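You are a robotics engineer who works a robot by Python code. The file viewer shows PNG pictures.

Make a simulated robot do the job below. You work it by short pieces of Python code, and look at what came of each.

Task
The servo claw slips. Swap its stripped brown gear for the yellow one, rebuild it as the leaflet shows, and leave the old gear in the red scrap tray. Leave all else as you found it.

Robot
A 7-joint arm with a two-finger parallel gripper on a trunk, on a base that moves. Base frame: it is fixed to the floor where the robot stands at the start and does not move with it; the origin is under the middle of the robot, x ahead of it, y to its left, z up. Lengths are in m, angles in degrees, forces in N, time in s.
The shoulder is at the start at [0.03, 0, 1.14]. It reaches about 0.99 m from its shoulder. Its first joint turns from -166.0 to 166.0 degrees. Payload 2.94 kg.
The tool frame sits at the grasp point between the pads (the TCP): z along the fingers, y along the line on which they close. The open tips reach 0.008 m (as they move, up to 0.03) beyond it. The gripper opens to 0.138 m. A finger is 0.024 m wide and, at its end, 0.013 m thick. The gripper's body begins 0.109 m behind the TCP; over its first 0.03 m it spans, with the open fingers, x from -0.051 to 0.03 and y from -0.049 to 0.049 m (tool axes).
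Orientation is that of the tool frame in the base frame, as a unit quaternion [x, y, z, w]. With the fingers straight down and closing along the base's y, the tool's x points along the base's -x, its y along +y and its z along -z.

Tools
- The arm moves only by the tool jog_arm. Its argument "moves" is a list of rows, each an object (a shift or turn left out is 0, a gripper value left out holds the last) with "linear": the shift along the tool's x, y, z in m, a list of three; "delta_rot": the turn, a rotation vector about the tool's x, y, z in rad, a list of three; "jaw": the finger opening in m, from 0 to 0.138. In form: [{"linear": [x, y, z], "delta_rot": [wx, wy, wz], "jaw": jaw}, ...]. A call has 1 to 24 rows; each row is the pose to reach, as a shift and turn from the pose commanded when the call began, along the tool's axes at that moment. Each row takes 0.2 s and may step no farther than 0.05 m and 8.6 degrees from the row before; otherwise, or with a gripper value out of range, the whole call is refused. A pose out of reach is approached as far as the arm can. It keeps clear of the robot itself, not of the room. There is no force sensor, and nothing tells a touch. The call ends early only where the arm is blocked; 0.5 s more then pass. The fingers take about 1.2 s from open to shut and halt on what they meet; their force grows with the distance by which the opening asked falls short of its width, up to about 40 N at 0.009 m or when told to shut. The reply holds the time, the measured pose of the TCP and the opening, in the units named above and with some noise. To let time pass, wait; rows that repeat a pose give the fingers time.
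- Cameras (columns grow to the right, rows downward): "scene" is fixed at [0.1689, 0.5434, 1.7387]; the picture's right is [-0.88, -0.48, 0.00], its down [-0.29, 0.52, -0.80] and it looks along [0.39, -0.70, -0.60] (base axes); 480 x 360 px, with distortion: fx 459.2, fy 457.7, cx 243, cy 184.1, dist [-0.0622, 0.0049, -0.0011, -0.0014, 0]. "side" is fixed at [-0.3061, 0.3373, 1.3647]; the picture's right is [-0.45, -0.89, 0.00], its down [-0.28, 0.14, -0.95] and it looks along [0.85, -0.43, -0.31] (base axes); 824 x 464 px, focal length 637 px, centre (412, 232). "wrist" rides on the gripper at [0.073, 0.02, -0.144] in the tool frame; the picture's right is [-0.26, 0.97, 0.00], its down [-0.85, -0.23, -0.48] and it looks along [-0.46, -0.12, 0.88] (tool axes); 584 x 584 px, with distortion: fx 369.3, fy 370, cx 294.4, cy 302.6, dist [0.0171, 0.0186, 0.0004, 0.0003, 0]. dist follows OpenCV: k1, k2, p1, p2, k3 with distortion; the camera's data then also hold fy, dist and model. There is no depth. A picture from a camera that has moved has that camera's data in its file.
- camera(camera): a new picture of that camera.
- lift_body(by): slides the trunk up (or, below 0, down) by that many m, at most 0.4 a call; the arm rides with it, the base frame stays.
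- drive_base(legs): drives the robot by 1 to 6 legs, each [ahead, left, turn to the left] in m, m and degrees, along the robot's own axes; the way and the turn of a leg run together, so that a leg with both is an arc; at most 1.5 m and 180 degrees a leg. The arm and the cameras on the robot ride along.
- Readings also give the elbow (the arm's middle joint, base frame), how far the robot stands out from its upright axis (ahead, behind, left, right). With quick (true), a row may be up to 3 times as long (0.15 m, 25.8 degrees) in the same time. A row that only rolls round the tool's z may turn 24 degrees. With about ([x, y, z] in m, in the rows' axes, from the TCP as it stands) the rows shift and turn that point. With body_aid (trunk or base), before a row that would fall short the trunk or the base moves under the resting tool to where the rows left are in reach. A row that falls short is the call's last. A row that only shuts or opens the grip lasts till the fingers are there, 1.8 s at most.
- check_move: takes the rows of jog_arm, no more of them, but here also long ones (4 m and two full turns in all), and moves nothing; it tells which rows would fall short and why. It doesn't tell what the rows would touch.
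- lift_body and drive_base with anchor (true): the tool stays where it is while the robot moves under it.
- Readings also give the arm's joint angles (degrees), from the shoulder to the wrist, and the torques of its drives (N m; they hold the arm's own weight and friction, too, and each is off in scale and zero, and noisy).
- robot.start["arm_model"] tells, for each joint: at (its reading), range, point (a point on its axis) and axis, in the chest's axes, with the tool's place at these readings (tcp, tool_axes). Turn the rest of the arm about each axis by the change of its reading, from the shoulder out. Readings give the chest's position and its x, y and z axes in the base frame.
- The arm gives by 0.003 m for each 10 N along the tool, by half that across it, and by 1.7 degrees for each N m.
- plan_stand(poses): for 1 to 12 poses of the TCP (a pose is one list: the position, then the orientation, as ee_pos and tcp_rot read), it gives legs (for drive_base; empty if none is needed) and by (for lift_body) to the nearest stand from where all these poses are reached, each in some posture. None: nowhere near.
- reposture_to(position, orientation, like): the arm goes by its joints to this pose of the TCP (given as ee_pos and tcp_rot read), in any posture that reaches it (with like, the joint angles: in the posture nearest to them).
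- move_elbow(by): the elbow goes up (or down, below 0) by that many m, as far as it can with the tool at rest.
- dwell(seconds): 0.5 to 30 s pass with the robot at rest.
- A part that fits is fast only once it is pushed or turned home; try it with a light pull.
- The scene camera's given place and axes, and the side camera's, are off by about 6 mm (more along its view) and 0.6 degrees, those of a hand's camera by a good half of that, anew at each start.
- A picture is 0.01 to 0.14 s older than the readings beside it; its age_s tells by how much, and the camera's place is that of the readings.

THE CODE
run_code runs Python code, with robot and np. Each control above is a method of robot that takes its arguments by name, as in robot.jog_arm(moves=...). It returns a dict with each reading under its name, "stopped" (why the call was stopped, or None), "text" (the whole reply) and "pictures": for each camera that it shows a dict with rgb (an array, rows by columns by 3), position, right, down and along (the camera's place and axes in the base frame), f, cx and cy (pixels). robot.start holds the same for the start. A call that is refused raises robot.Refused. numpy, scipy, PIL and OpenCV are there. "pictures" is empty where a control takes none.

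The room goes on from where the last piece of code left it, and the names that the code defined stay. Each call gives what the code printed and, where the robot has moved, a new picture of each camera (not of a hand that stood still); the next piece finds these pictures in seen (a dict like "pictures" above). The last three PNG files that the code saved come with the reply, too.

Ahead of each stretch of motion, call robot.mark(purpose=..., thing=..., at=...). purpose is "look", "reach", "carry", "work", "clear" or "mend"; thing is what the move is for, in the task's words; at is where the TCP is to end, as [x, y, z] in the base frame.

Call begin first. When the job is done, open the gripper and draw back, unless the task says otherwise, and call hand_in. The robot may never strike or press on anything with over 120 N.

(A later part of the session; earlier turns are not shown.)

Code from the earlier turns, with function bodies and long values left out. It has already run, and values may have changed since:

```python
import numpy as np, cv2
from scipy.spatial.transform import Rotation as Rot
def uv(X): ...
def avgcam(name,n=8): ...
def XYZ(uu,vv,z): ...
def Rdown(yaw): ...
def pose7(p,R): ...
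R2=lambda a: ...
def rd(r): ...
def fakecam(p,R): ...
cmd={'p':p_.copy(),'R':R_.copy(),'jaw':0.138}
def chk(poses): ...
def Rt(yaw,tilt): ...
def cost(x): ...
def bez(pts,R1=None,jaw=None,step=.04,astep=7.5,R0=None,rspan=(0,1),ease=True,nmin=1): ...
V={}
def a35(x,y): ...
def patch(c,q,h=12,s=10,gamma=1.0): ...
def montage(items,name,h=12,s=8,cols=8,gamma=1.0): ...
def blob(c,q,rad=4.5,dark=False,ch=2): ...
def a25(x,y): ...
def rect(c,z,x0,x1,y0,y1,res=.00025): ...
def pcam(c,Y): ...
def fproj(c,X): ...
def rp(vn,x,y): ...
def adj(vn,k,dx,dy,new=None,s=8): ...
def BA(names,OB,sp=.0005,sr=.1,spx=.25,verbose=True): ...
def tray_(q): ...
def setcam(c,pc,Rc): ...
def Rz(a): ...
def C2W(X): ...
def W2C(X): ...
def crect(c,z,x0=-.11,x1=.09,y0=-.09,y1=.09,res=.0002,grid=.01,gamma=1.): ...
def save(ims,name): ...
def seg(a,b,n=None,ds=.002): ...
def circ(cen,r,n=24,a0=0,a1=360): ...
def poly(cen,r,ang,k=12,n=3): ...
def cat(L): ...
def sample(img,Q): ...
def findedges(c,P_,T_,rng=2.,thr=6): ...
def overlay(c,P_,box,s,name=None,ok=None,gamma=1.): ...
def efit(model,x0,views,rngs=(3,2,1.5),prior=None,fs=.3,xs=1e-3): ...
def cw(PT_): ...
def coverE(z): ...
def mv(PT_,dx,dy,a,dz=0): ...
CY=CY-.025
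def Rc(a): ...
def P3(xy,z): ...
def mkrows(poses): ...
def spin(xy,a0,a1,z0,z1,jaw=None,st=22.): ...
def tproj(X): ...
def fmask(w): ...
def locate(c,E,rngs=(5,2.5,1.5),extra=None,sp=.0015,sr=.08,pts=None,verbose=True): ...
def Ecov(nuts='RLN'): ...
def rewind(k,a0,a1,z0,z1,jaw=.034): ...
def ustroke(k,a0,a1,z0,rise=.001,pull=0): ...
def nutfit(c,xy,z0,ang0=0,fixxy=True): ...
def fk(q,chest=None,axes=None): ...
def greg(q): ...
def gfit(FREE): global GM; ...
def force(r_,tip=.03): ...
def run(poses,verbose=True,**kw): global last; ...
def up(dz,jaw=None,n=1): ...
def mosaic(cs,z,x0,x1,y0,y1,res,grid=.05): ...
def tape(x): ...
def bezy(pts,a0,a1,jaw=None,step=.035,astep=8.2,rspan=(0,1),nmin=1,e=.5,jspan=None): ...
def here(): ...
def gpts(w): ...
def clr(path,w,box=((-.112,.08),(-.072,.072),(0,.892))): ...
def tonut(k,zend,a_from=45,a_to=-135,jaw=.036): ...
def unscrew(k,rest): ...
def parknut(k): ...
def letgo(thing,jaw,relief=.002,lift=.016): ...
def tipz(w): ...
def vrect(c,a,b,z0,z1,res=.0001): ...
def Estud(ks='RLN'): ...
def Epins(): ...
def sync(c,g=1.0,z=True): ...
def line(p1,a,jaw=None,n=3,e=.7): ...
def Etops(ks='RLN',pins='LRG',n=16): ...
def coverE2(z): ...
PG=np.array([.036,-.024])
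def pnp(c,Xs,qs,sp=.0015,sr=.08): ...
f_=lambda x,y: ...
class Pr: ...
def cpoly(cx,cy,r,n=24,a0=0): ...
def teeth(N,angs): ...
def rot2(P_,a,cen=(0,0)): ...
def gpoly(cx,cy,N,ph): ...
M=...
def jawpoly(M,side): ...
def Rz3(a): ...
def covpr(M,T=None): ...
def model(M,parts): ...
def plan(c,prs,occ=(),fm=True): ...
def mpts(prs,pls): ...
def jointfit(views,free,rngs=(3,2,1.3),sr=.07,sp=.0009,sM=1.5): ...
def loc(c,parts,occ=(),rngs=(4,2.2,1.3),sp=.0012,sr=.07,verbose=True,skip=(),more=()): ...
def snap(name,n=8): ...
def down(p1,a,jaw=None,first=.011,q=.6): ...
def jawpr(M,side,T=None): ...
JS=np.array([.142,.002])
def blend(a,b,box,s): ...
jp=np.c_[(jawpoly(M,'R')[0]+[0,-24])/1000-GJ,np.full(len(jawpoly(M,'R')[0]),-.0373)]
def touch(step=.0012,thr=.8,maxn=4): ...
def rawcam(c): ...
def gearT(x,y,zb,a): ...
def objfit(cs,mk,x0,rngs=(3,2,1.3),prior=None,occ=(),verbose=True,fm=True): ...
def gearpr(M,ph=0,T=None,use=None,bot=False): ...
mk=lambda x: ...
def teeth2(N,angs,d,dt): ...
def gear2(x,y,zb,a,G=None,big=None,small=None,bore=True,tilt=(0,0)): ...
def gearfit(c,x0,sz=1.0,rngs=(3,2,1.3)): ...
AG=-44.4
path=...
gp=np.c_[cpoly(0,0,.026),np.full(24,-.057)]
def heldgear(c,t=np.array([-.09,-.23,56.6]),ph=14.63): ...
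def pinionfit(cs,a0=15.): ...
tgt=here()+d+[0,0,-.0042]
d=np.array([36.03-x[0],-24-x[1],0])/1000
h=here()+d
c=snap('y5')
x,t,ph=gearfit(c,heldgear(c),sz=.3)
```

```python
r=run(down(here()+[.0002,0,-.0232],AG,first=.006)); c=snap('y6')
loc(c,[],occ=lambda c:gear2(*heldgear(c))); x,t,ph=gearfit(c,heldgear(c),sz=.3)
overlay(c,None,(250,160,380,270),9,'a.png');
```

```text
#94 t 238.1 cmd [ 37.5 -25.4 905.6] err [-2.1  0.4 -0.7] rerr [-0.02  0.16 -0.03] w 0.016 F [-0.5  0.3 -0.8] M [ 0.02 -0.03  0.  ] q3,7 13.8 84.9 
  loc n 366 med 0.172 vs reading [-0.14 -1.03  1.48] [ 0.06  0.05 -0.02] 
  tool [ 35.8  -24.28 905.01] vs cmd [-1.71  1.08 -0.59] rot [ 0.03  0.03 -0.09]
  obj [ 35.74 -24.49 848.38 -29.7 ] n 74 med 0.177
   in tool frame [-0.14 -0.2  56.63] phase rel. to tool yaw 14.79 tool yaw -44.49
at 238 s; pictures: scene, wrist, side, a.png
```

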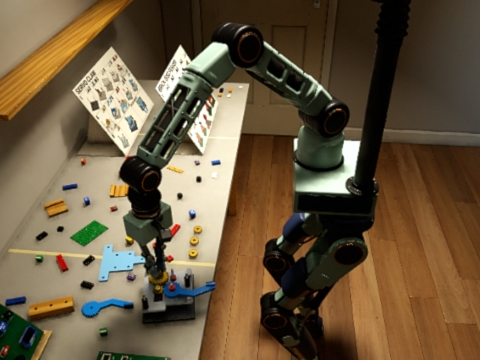

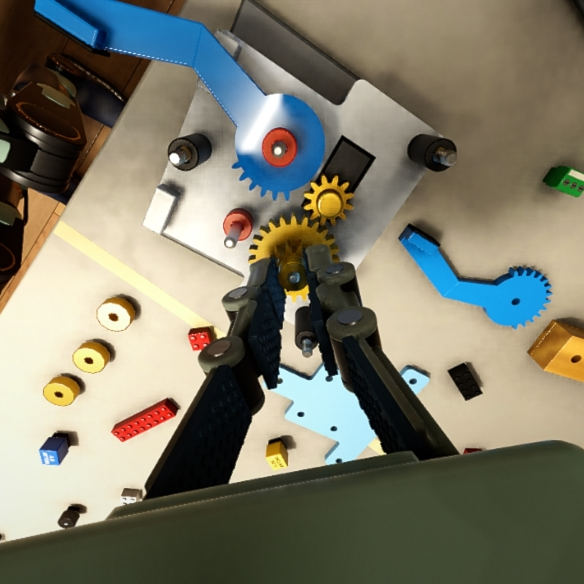

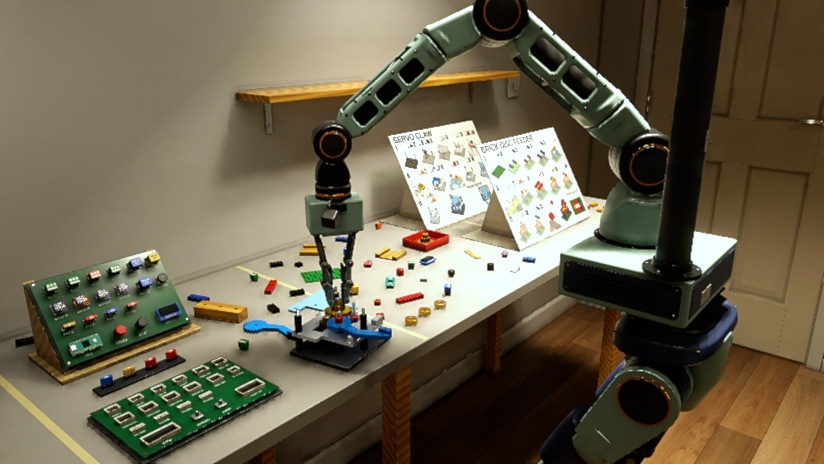

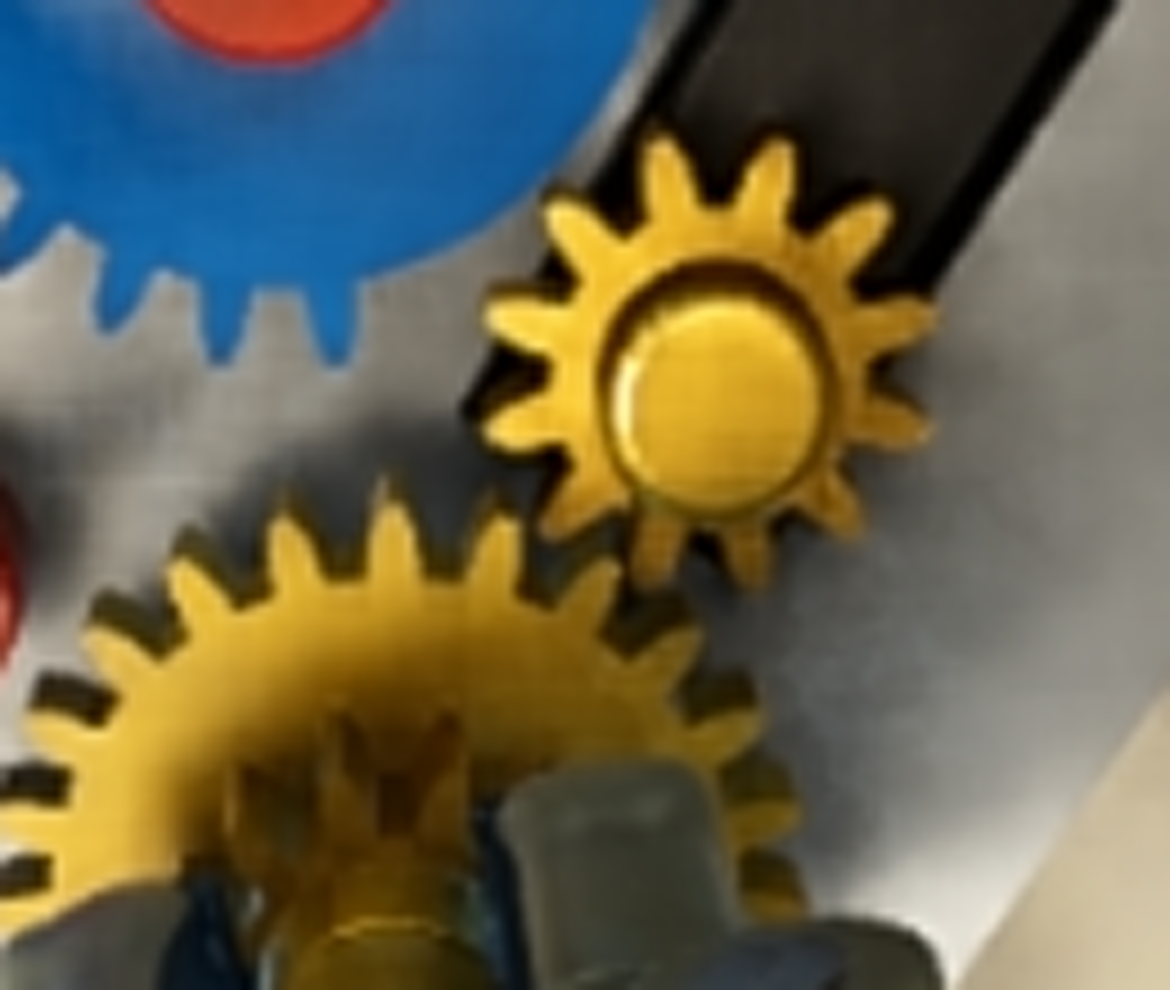

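```python
r=run([(C2W(here()+[0,.0002,-dz]),Rc(AG),None) for dz in(.002,.0045,.007,.0085,.0088,.0088)]); c=snap('y7')
loc(c,[],occ=lambda c:gear2(*heldgear(c))); x,t,ph=gearfit(c,heldgear(c),sz=.3)
overlay(c,None,(250,160,380,270),9,'a.png');
```

```text
#95 t 239.4 cmd [ 37.5 -25.2 896.8] err [-1.5  0.8  1.4] rerr [ 0.    0.   -0.03] w 0.016 F [-0.4  0.1  1.8] M [0.03 0.01 0.07] q3,7 13.5 85.0 
  loc n 380 med 0.186 vs reading [ 0.76 -0.16  0.51] [ 0.1   0.01 -0.12] 
  tool [ 36.62 -24.24 897.12] vs cmd [-0.89  0.93  0.32] rot [ 0.08 -0.03 -0.06]
  obj [ 36.57 -24.44 840.48 -29.76] n 72 med 0.163
   in tool frame [-0.14 -0.26 56.63] phase rel. to tool yaw 14.7 tool yaw -44.46
at 239 s; pictures: scene, wrist, side, a.png
```

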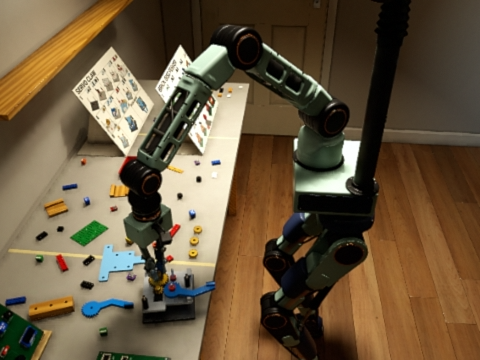

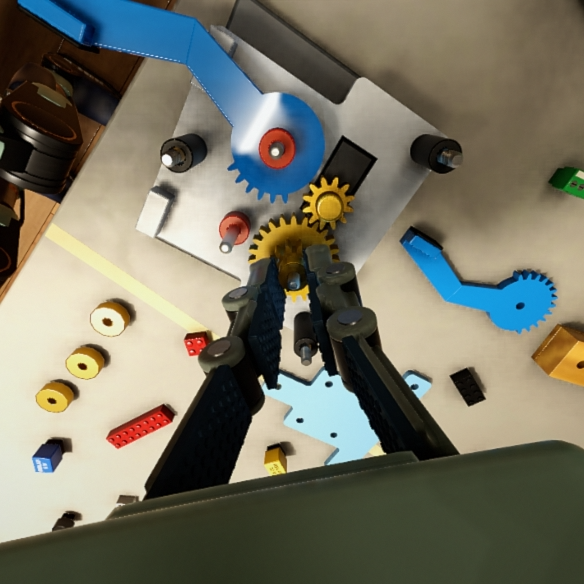

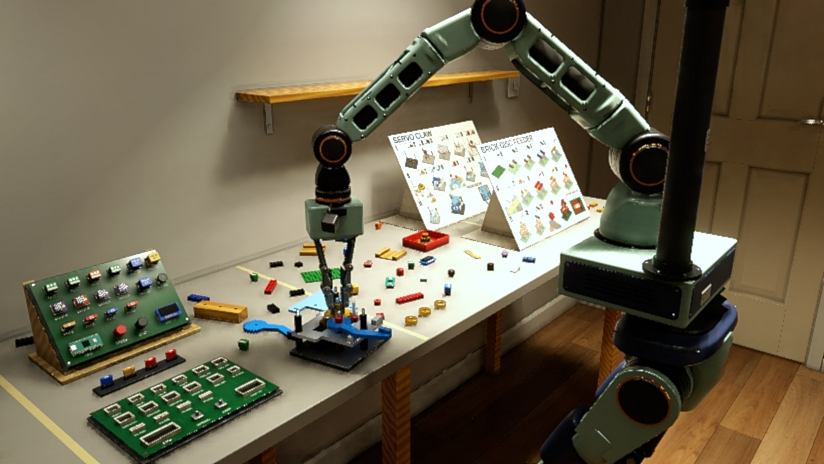

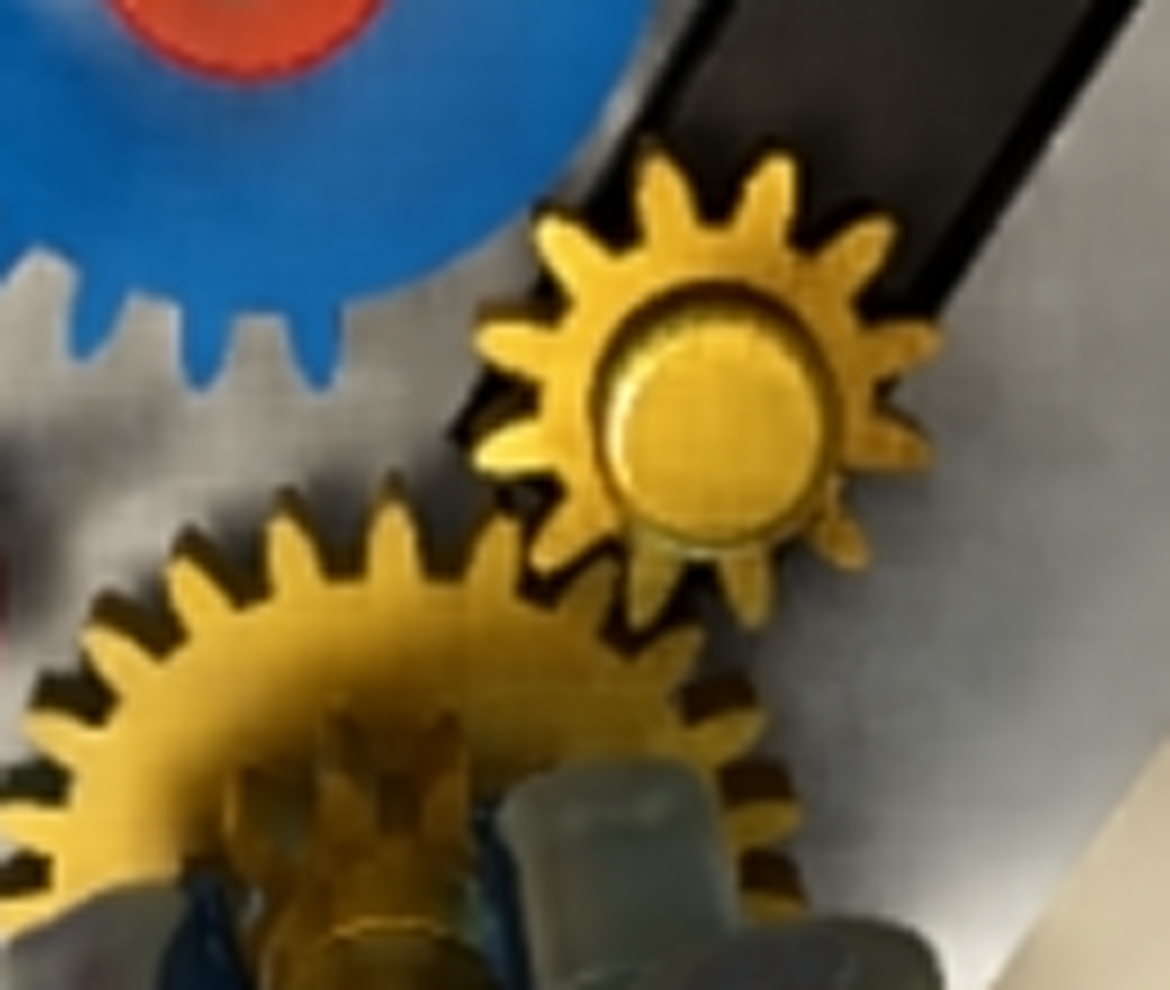

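```python
sync(c,.7,z=False)
robot.mark(purpose='clear',thing='yellow gear',at=[float(a) for a in cmd['p']+[0,0,.034]])
r=run(up(0,.027)+up(.034,.027,3)); c=snap('y8')
def gearpr(M,ph=0,T=None,use=None):
    L=gear2(36,-24,M['zm'],ph,bore=False)
    if use is False:
        for p in L: p.use[:]=False
    return L
loc(c,['brown']); xg,_,_=objfit([c],lambda x:gear2(*x,bore=False),[36,-24,M['zm'],.3],rngs=(2,1.3),occ=model(M,[])); M['aG']=float(xg[3])
overlay(c,c['oE'][0],(200,120,400,320),5,'a.png',c['ook'])
h=here()
path=bezy([h,h+[.01,0,.04],[.14,0,.99],[*JS,.93],[*JS,.875]],AG,160,.026,astep=8.55,nmin=24)
print(len(path),clr(path,.026,box=((-.112,.077),(-.072,.072),(0,.884))),robot.check_move(moves=mkrows(path))['text'])
robot.mark(purpose='reach',thing='right blue jaw',at=[float(a) for a in P3(JS,.8305)])
r=run(path); r=run(down([*JS,.853],160)); c=rawcam(snap('j6'))
```

```text
#96 t 240.9 cmd [ 36.9 -24.5 930.8] err [-1.1 -1.   1.1] rerr [ 0.    0.   -0.03] w 0.0264 F [-0.1  0.  -1.5] M [-0.   -0.08 -0.  ] q3,7 15.7 85.3 
  loc n 404 med 0.188 vs reading [-0.37 -0.71 -0.46] [ 0.11  0.09 -0.15] 
  tool [ 36.   -24.58 931.33] vs cmd [-0.89 -0.07  0.53] rot [-0.   -0.18 -0.09]
  obj [ 36.69 -24.49 840.07   0.41] n 139 med 0.133
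24 [14 19 23 28 32 36 39 42 44 43 42 39 36 34 33 34 34 34 31 29 28 31 34 38] every row is in reach
#97 t 246.1 cmd [142.   2. 875.] err [-0.9  0.2  0. ] rerr [0.11 0.2  0.14] w 0.0267 F [-0.2  0.1  0.4] M [-0.02  0.03  0.1 ] q3,7 49.7 -109.9 
#98 t 247.4 cmd [142.   2. 853.] err [-1.9  1.4  0.9] rerr [ 0.    0.26 -0.2 ] w 0.0267 F [-0.4 -0.1  0.1] M [-0.   -0.01  0.07] q3,7 48.7 -109.5
at 247 s; pictures: scene, wrist, side, a.png
```

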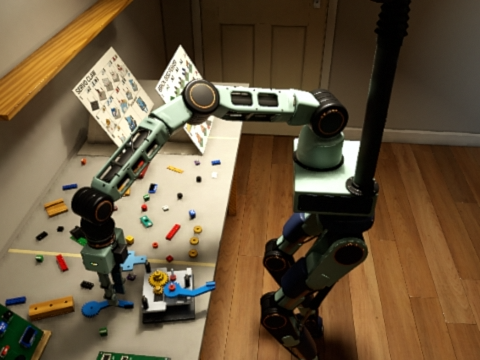

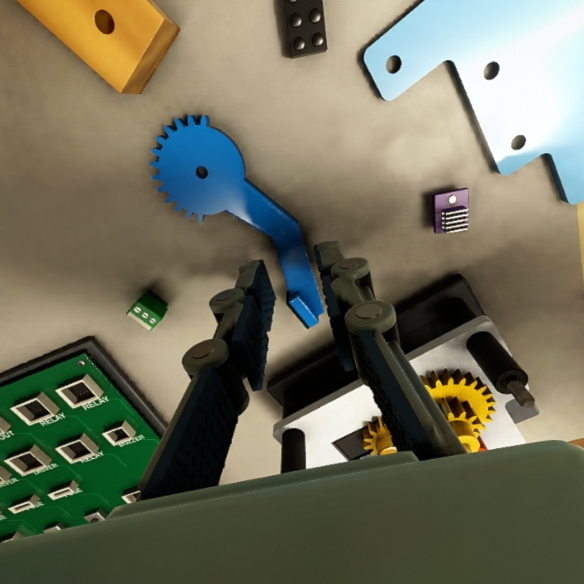

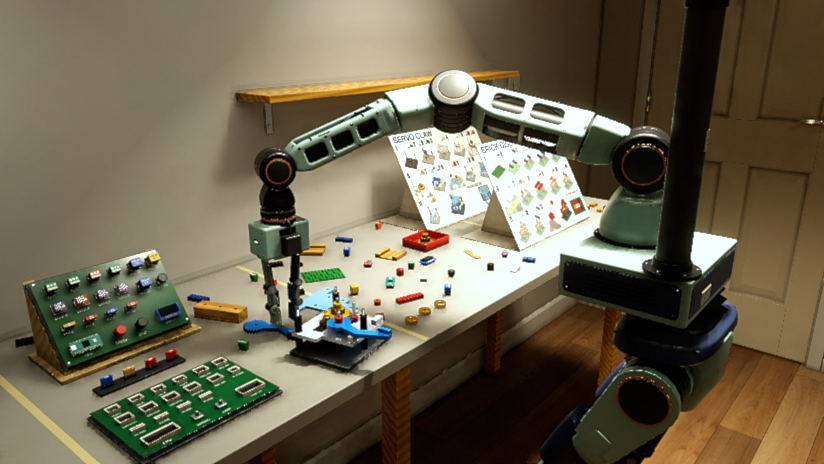

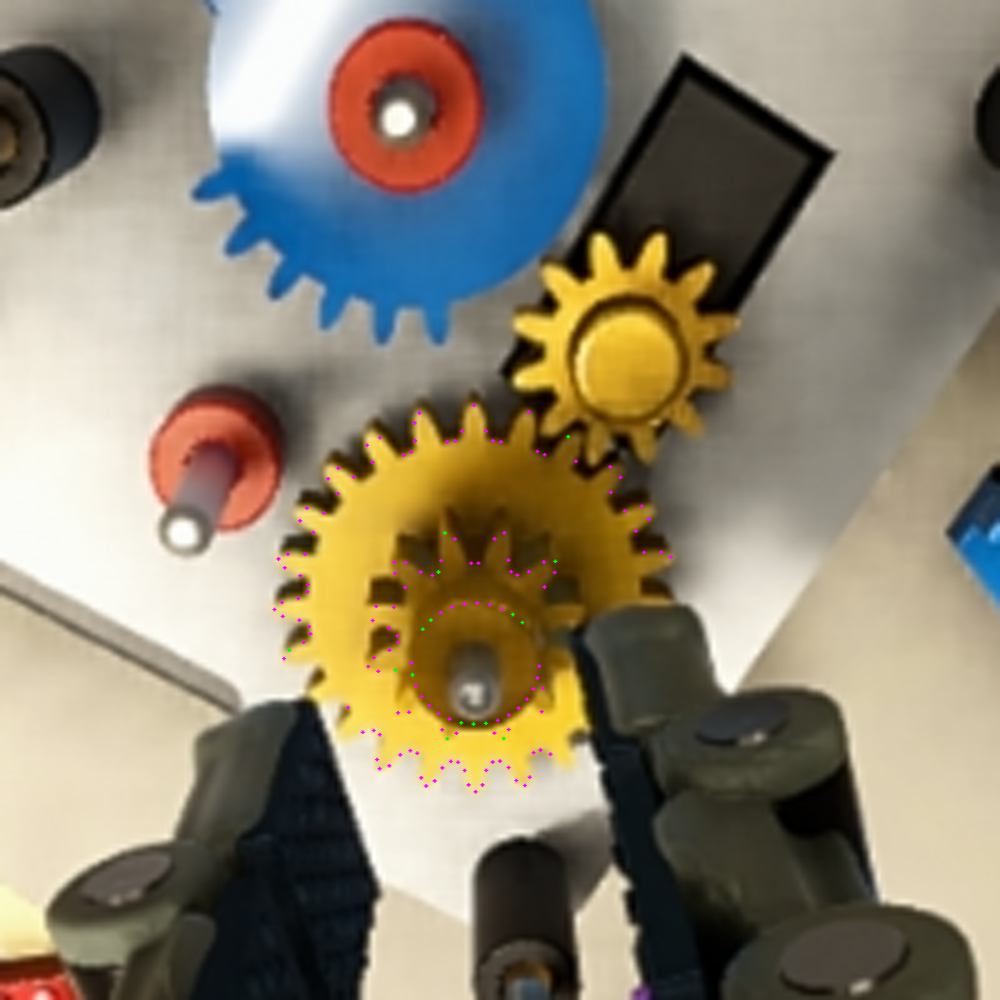

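```python
def jaw2(x,y,zt,a,tx=0,ty=0,hole=True):
    T=(Rot.from_rotvec([tx,ty,0],degrees=True).as_matrix()@Rz(a),np.array([x,y,zt]))
    P_,use=jawpoly(M,'R'); blk=np.array([(-82,8.5),(-104,8.5),(-104,-1.8),(-82,-1.8)])
    return [Pr(P_,-M['tj'],0,use,bot=True,name='jawR',T=T,trim=1.,ds=1.3),Pr(blk,-8,7,False,T=T),Pr(cpoly(0,0,3.2,16),-.05,0,None if hole else False,T=T,name='bore')]
def tyaw(c): return np.degrees(np.arctan2(*(-c['tR'][[1,0],0])))-CY
def jawfit(c,x0,sz=.7,rngs=(4,2.2,1.3),hole=True,occ=()):
    z0=x0[2]
    x,med,n=objfit([c],lambda x:jaw2(*x,hole=hole),x0,rngs=rngs,prior=lambda x:np.array([(x[2]-z0)/sz*.6]),occ=occ)
    t=c['tR'].T@(C2W(x[:3]/1000)-c['tp'])*1000
    print('   bore in tool frame',np.round(t,2),'angle rel. to tool',round((x[3]-tyaw(c)+180)%360-180,2),'tool yaw',round(tyaw(c)%360,2)); return x,t,(x[3]-tyaw(c)+180)%360-180
def held(c,t,ph): return [*(W2C(c['tp']+c['tR']@np.array(t)/1000)*1000),tyaw(c)+ph]
x,tJ,phJ=jawfit(V['j2'],[0,-24,M['zj'],0],sz=.2,hole=False,occ=model(M,['brown']))
rawcam(V['j5']); x,tJ5,phJ5=jawfit(V['j5'],held(V['j5'],tJ,phJ),sz=.2)
c=V['j6']; x,t,ph=jawfit(c,held(c,tJ5+[0,0,23.5],phJ5),sz=1.5,rngs=(5,3,2,1.3))
save([overlay(V[k],V[k]['oE'][0],(120,100,340,340),3.5,None,V[k]['ook']) for k in['j5','j6']],'a.png')
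```

```text
obj [  0.06 -24.16 858.67   0.28] n 102 med 0.216
   bore in tool frame [ 57.48 -32.15  29.44] angle rel. to tool -159.91 tool yaw 160.19
  obj [ 205.78   12.19  798.68 -359.6 ] n 122 med 0.194
   bore in tool frame [ 57.47 -32.32  29.59] angle rel. to tool -159.74 tool yaw 160.13
  obj [ 206.83   12.34  798.43 -359.35] n 153 med 0.202
   bore in tool frame [ 57.27 -33.31  54.52] angle rel. to tool -159.29 tool yaw 159.94
at 247 s; pictures: a.png
```

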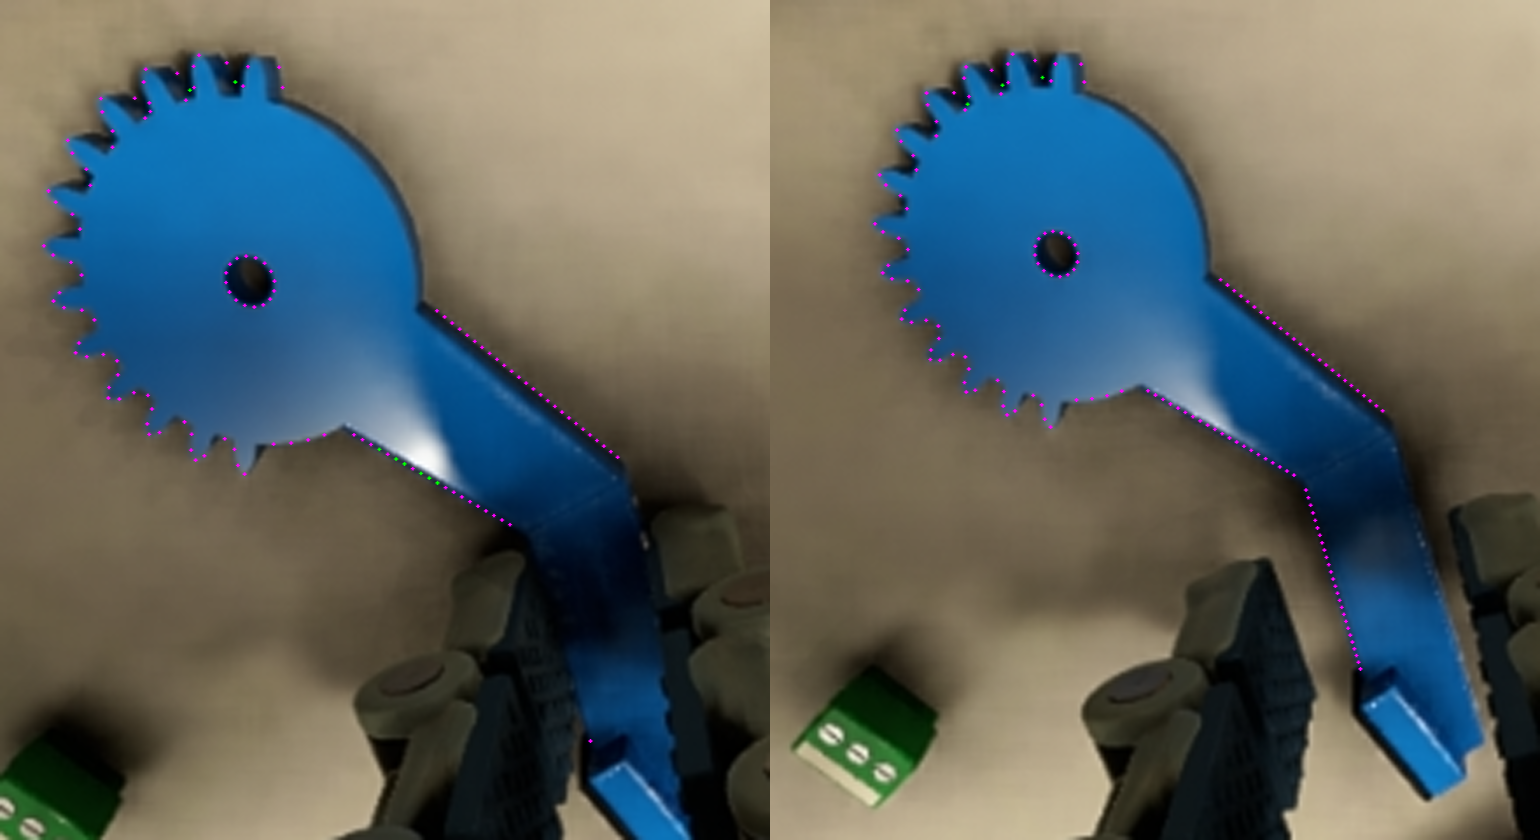

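```python
def regrip_target(c,x,tref,phref):
    yaw=x[3]-phref; dyaw=(yaw-tyaw(c)+180)%360-180
    Rn=Rz(dyaw)@c['tR']; pn=C2W(np.array(x[:3])/1000)-Rn@np.array(tref)/1000
    return (pn-c['tp'])@Rz(CY),dyaw
d,dy=regrip_target(c,x,tJ5,phJ5); print(d*1000,dy)
AJ=160+dy
r=run(down(here()+d+[0,0,.0003],AJ)); c=rawcam(snap('j7')); x,t,ph=jawfit(c,held(c,tJ5,phJ5),sz=.7)
if abs(force(r)[0][2])<2.5 and np.abs(t-tJ5).max()<1.2:
    r=run(up(0,.006)); c=rawcam(snap('j8')); x,tJ8,phJ8=jawfit(c,held(c,t,phJ5),sz=.7)
save(blend(V['j5'],c,(120,100,340,360),4),'a.png')
```

```text
[  0.1861   0.5106 -24.929 ] 0.4493272749878656
#99 t 248.8 cmd [142.2   2.5 828.4] err [-0.9 -0.2  1.1] rerr [ 0.05  0.1  -0.08] w 0.0267 F [-0.4 -0.1 -0.5] M [-0.02 -0.05 -0.03] q3,7 47.7 -110.0 
  obj [ 206.94   13.23  798.58 -359.46] n 154 med 0.195
   bore in tool frame [ 56.92 -32.49  29.58] angle rel. to tool -159.86 tool yaw 160.39
#100 t 249.6 cmd [142.2   2.5 828.4] err [-0.8 -0.2  1. ] rerr [ 0.05  0.1  -0.08] w 0.017 F [ 0.2  0.  -0.6] M [-0.01 -0.02  0.  ] q3,7 47.7 -110.0 
  obj [ 206.83   13.37  798.31 -359.39] n 126 med 0.174
   bore in tool frame [ 56.78 -32.6   29.74] angle rel. to tool -159.79 tool yaw 160.4
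at 250 s; pictures: scene, wrist, side, a.png
```

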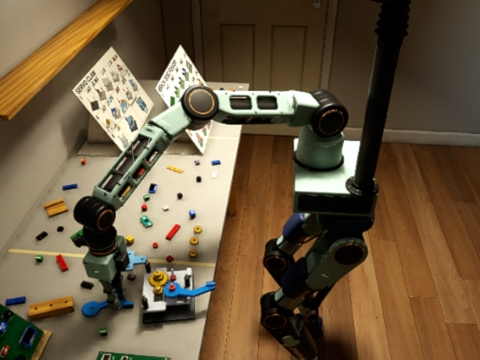

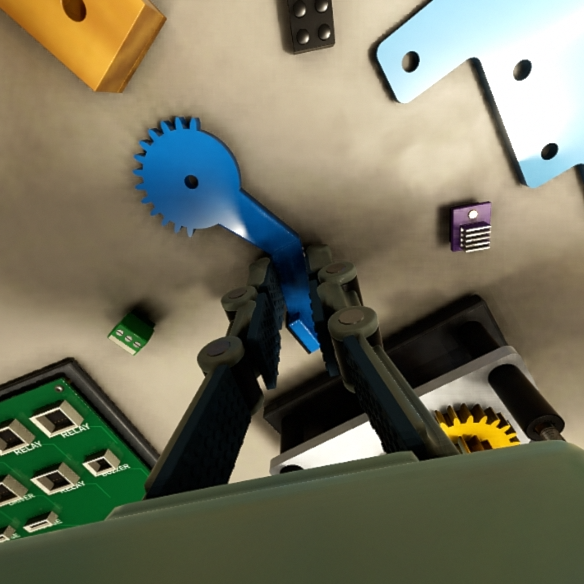

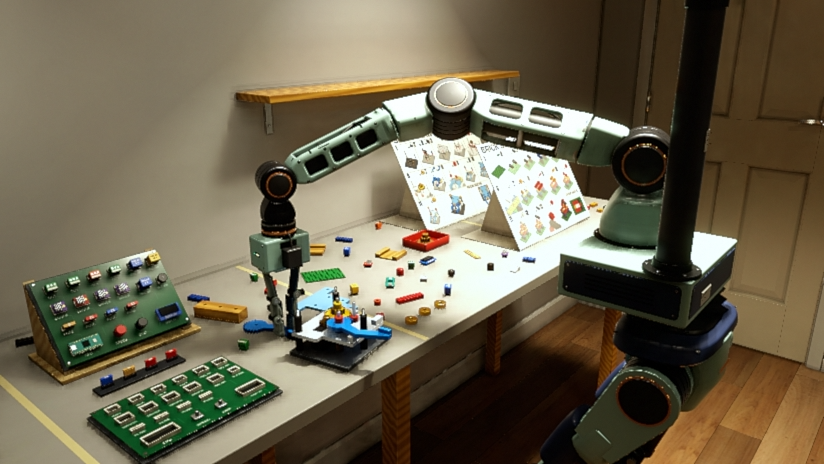

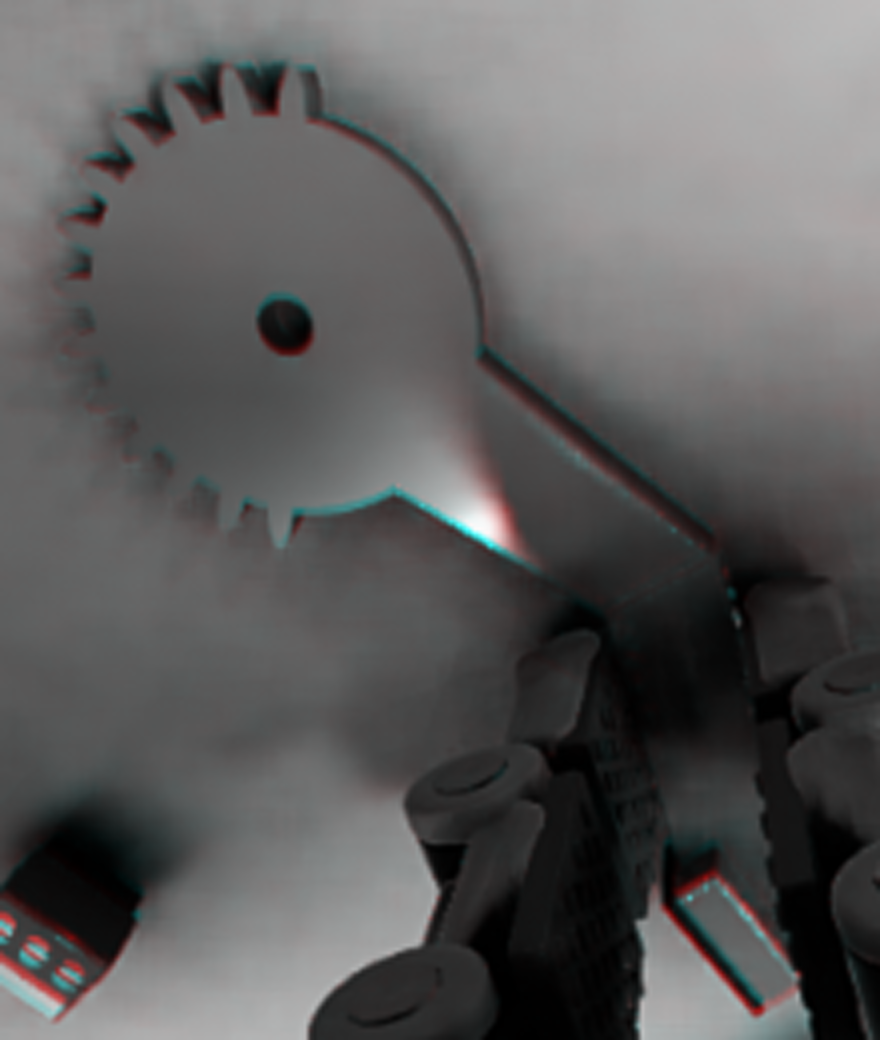

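```python
h=here(); GJ2=np.array([-.0643,-.0350]); AJ=160.
path=bezy([h,[h[0],h[1],.90],[h[0],h[1],.95],[.17,.005,.99],[-.04,-.03,.975],[*GJ2,.965],[*GJ2,.928]],160.4,AJ,step=.03)+[(P3(GJ2,z),Rc(AJ),None) for z in(.924,.9225,.922,.922)]
for p,R,j in path:
    X=W2C(p)+np.vstack([jp,gpts(.016)@Rc(160-CY).T]); print(int(1000*np.linalg.norm(np.maximum(0,np.maximum(np.array([-.105,-.072,0])-X,X-np.array([.077,.072,.8845]))),axis=1).min()),end=' ')
robot.mark(purpose='carry',thing='right blue jaw',at=[float(a) for a in P3(GJ2,.8885)])
r=run(path); c=snap('j9',12)
def jawcheck(c):
    loc(c,['yellow'],occ=lambda c:jaw2(*held(c,tJ8,phJ8)))
    return jawfit(c,held(c,tJ8,phJ8),sz=.3,rngs=(2.2,1.3))
x,t,ph=jawcheck(c)
xl,_,_=objfit([V['y8'],V['y7']],lambda x:jawpr(M,'L',T=(Rz(x[2]),np.array([x[0],x[1],0]))),[0,24,0],rngs=(2,1.3),occ=model(M,[])[5:6])
xl,_,_=objfit([V['sp0'],V['in1'],V['j1']],lambda x:jawpr(M,'L',T=(Rz(x[2]),np.array([x[0],x[1],0]))),[0,24,0],rngs=(2,1.3),occ=model(M,[])[5:6]+jawpr(M,'R'))
overlay(c,np.vstack([c['E'][0],c['oE'][0]]),(60,40,340,340),4.5,'a.png',np.r_[c['ok'],c['ook']]);
```

```text
27 27 27 25 20 32 41 45 46 44 40 32 20 6 2 0 0 0 #101 t 253.3 cmd [-64.3 -35.  922. ] err [-0.9 -0.1  1.2] rerr [-0.   -0.26  0.03] w 0.017 F [0.4 0.  1. ] M [-0.    0.1   0.02] q3,7 55.9 -85.9 
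  loc n 337 med 0.175 vs reading [ 0.84 -0.57  0.13] [-0.   -0.08 -0.09] 
  tool [-63.37 -36.38 922.26] vs cmd [ 0.93 -1.38  0.26] rot [ 0.06 -0.21 -0.11]
  obj [   1.27  -25.18  892.96 -359.83] n 124 med 0.171
   bore in tool frame [ 56.76 -32.67  29.55] angle rel. to tool -159.72 tool yaw 159.89
  obj [ 0.04 24.09  0.29] n 175 med 0.205
  obj [ 0.1  24.07  0.18] n 167 med 0.177
at 253 s; pictures: scene, wrist, side, a.png
```

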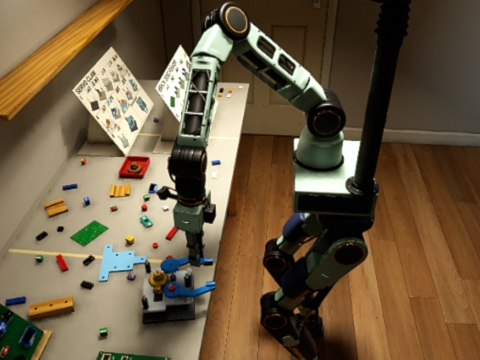

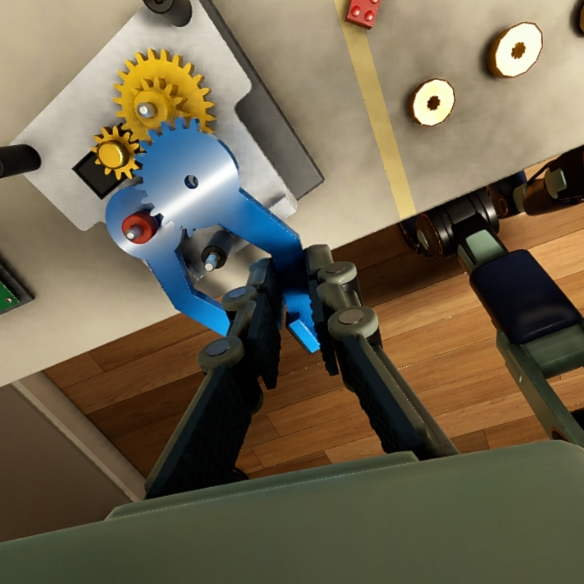

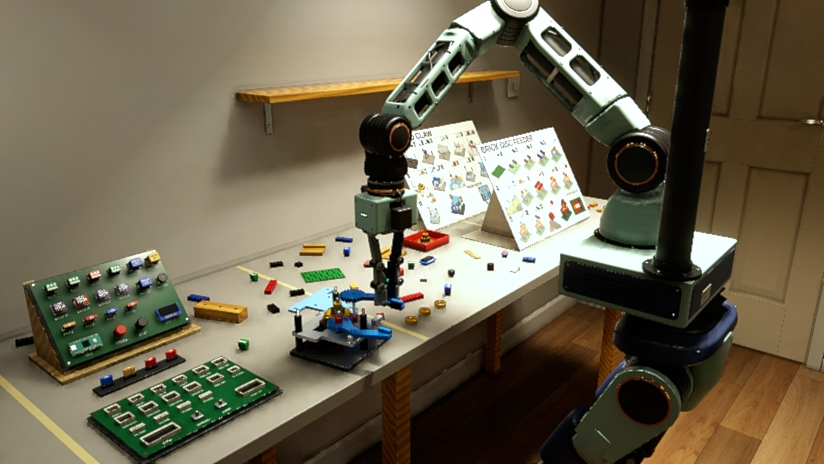

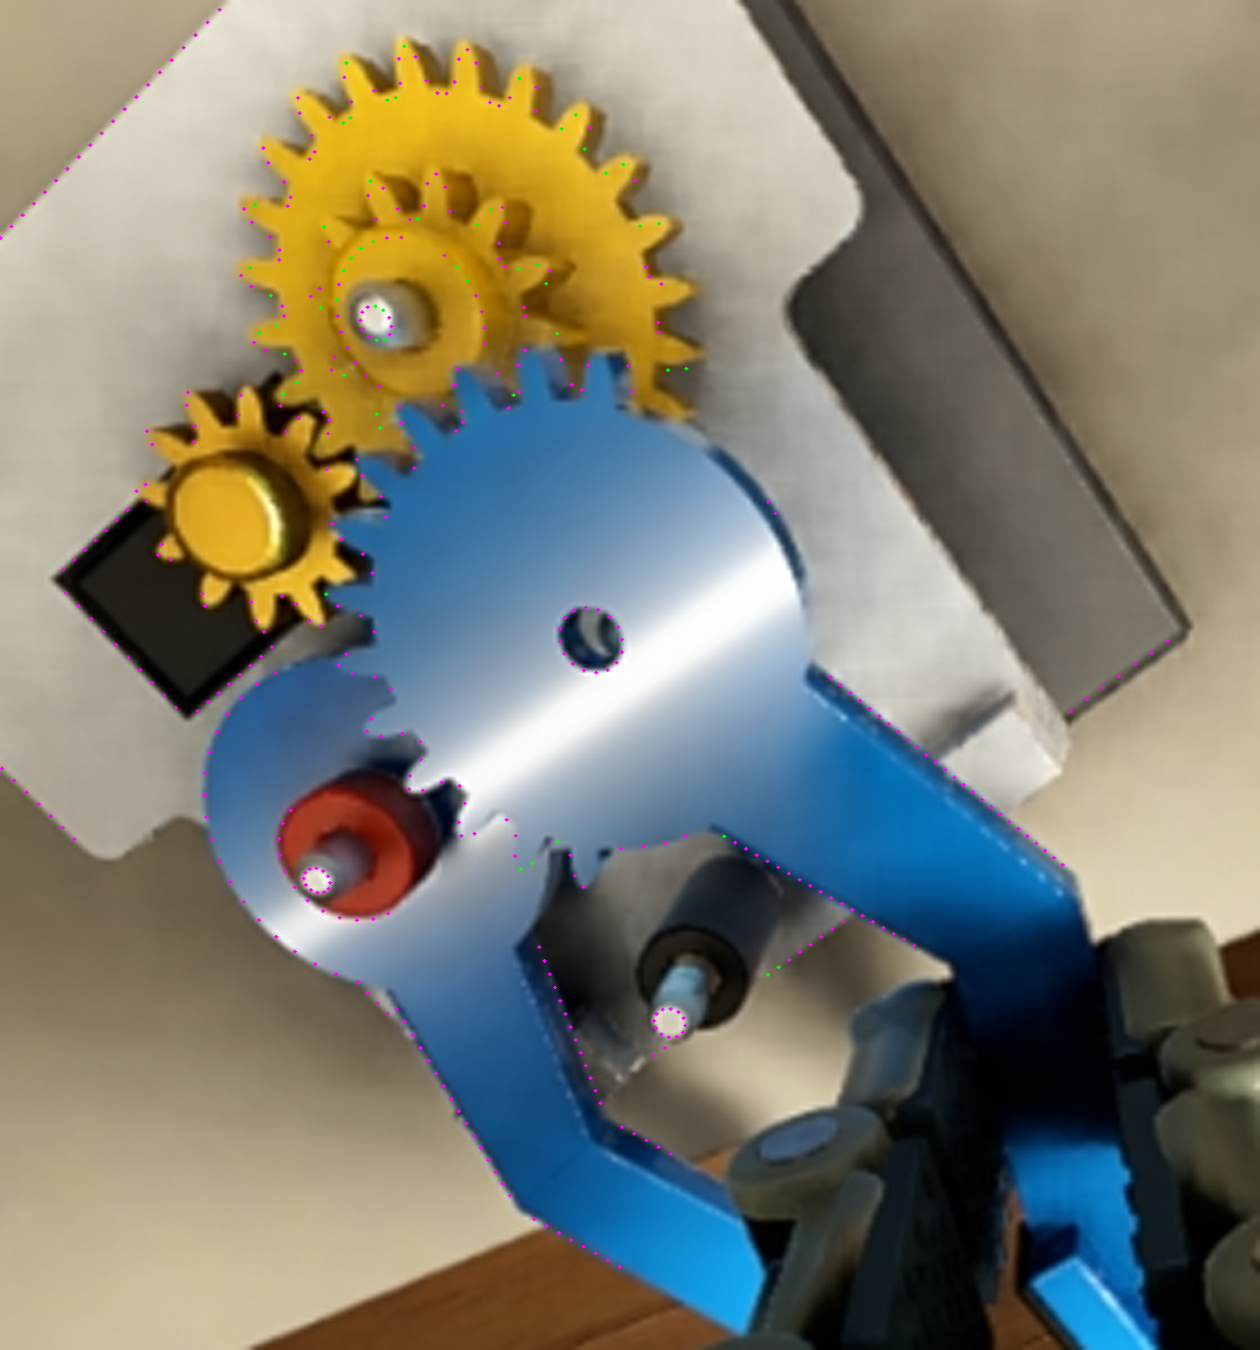

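```python
tgt=here()+np.array([.05-x[0],-24.1-x[1],-4.6])/1000
r=run([(C2W(tgt+[0,0,dz]),Rc(AJ),None) for dz in(.0025,.0007,0,0)]); c=snap('j10'); x,t,ph=jawcheck(c)
d=np.array([.05-x[0],-24.1-x[1],0])/1000
if np.linalg.norm(d)<.0011:
    h=here()+d*.8
    r=run([(C2W(h+[0,0,-dz]),Rc(AJ),None) for dz in(.0003,.002,.0045,.007,.008,.008)]); c=snap('j11'); x,t,ph=jawcheck(c)
overlay(c,None,(110,90,290,270),6,'a.png');
```

```text
#102 t 254.2 cmd [-65.5 -33.9 917.4] err [-0.3 -0.5  0.4] rerr [-0.   -0.26  0.03] w 0.017 F [-0.  -0.   1.3] M [-0.    0.04  0.02] q3,7 56.4 -84.7 
  loc n 359 med 0.194 vs reading [ 0.44 -0.78 -0.08] [ 0.01 -0.12 -0.04] 
  tool [-64.21 -35.16 917.29] vs cmd [ 1.32 -1.24 -0.11] rot [ 0.06 -0.31 -0.18]
  obj [   0.49  -24.04  888.09 -359.92] n 124 med 0.161
   bore in tool frame [ 56.75 -32.68  29.55] angle rel. to tool -159.74 tool yaw 159.82
#103 t 255.6 cmd [-65.9 -34.  909.4] err [-0.9  0.5  1.1] rerr [-0.   -0.26  0.03] w 0.017 F [-0.4  0.2 -0.6] M [ 0.06 -0.03  0.08] q3,7 55.5 -84.0 
  loc n 343 med 0.233 vs reading [ 0.34  2.12 -1.02] [ 0.08 -0.01 -0.13] 
  tool [-65.19 -34.05 908.52] vs cmd [ 0.68 -0.08 -0.88] rot [ 0.1  -0.23 -0.15]
  obj [  -0.55  -22.86  879.2  -359.9 ] n 125 med 0.194
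   bore in tool frame [ 56.74 -32.68  29.6 ] angle rel. to tool -159.75 tool yaw 159.85
at 256 s; pictures: scene, wrist, side, a.png
```

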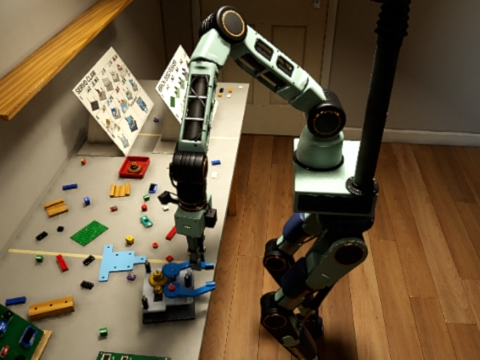

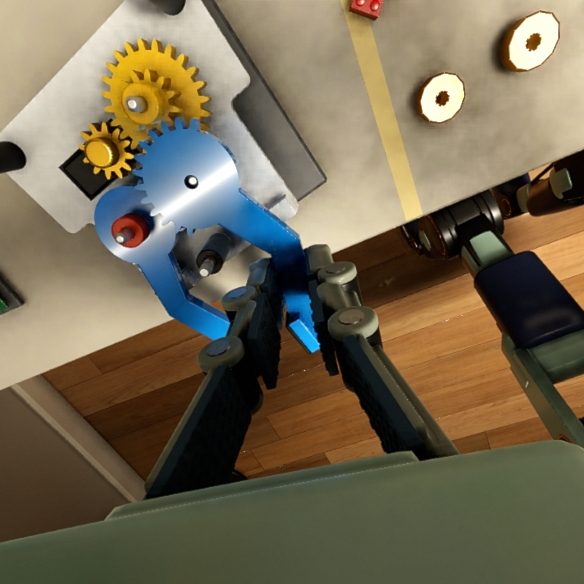

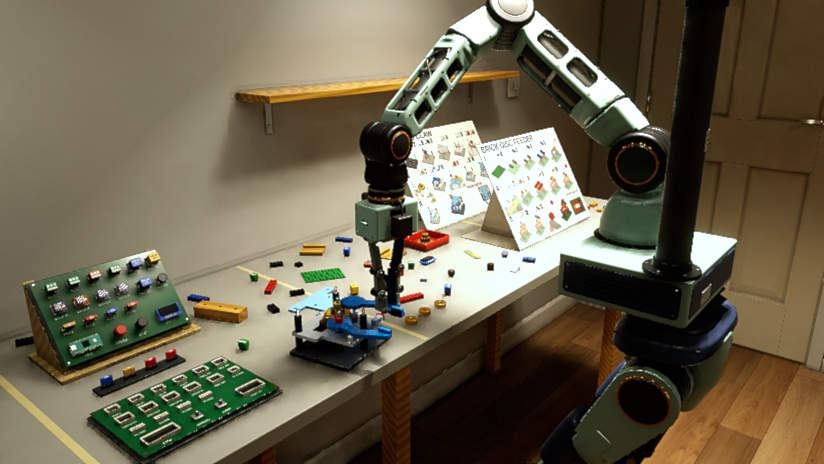

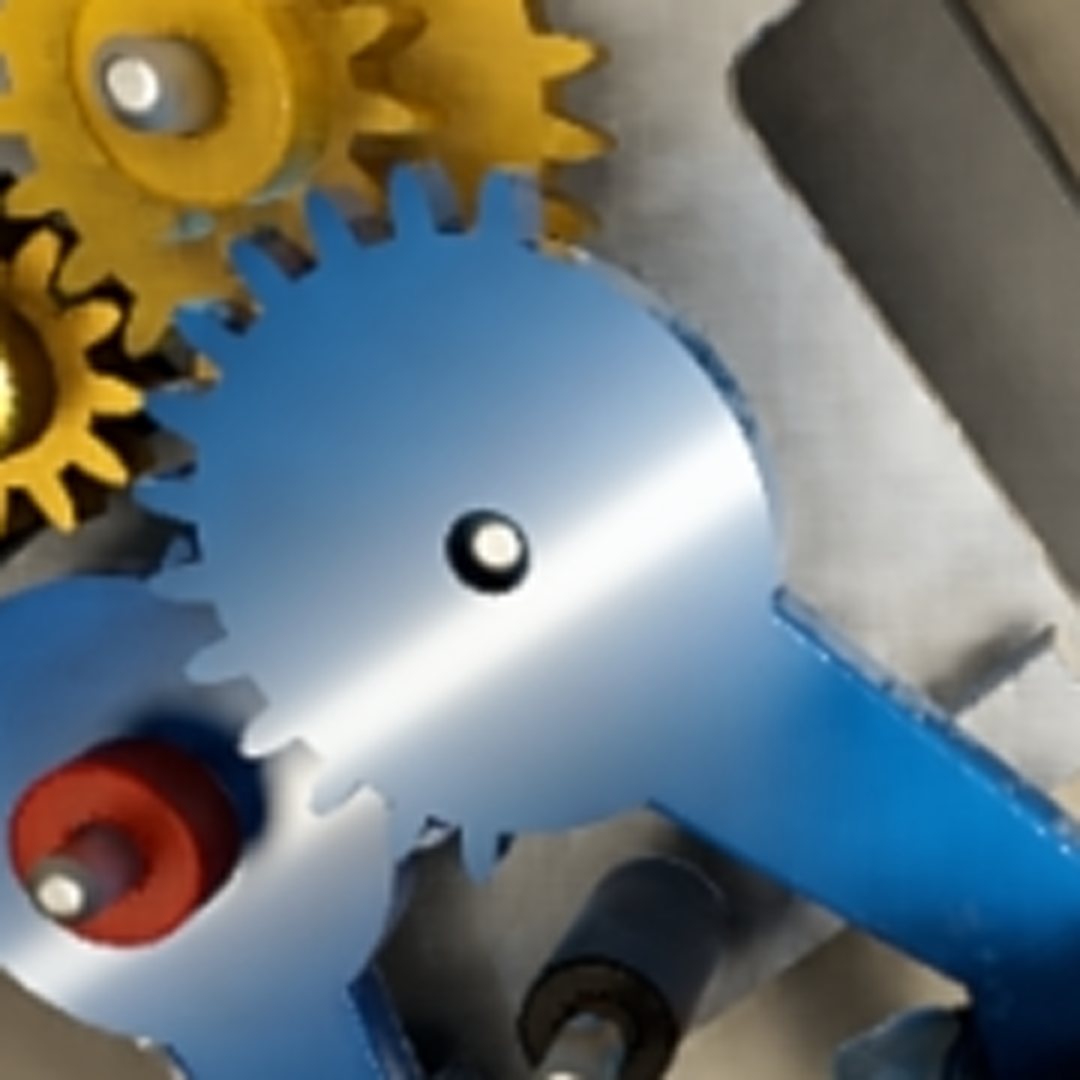

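```python
loc(c,['yellow'],occ=lambda c:jaw2(*held(c,tJ8,phJ8)),rngs=(6,4,3,2.2,1.3),sp=.002)
x,t,ph=jawfit(c,held(c,tJ8,phJ8),sz=.3,rngs=(2.2,1.3))
overlay(c,np.vstack([c['E'][0],c['oE'][0]]),(40,20,340,340),4.2,'a.png',np.r_[c['ok'],c['ook']]);
```

```text
loc n 350 med 0.243 vs reading [ 0.33  2.15 -1.05] [ 0.08 -0.   -0.14] 
  tool [-65.18 -34.02 908.49] vs cmd [ 0.7  -0.06 -0.91] rot [ 0.1  -0.23 -0.16]
  obj [  -0.53  -22.84  879.17 -359.91] n 125 med 0.194
   bore in tool frame [ 56.74 -32.68  29.6 ] angle rel. to tool -159.75 tool yaw 159.84
at 256 s; pictures: a.png
```

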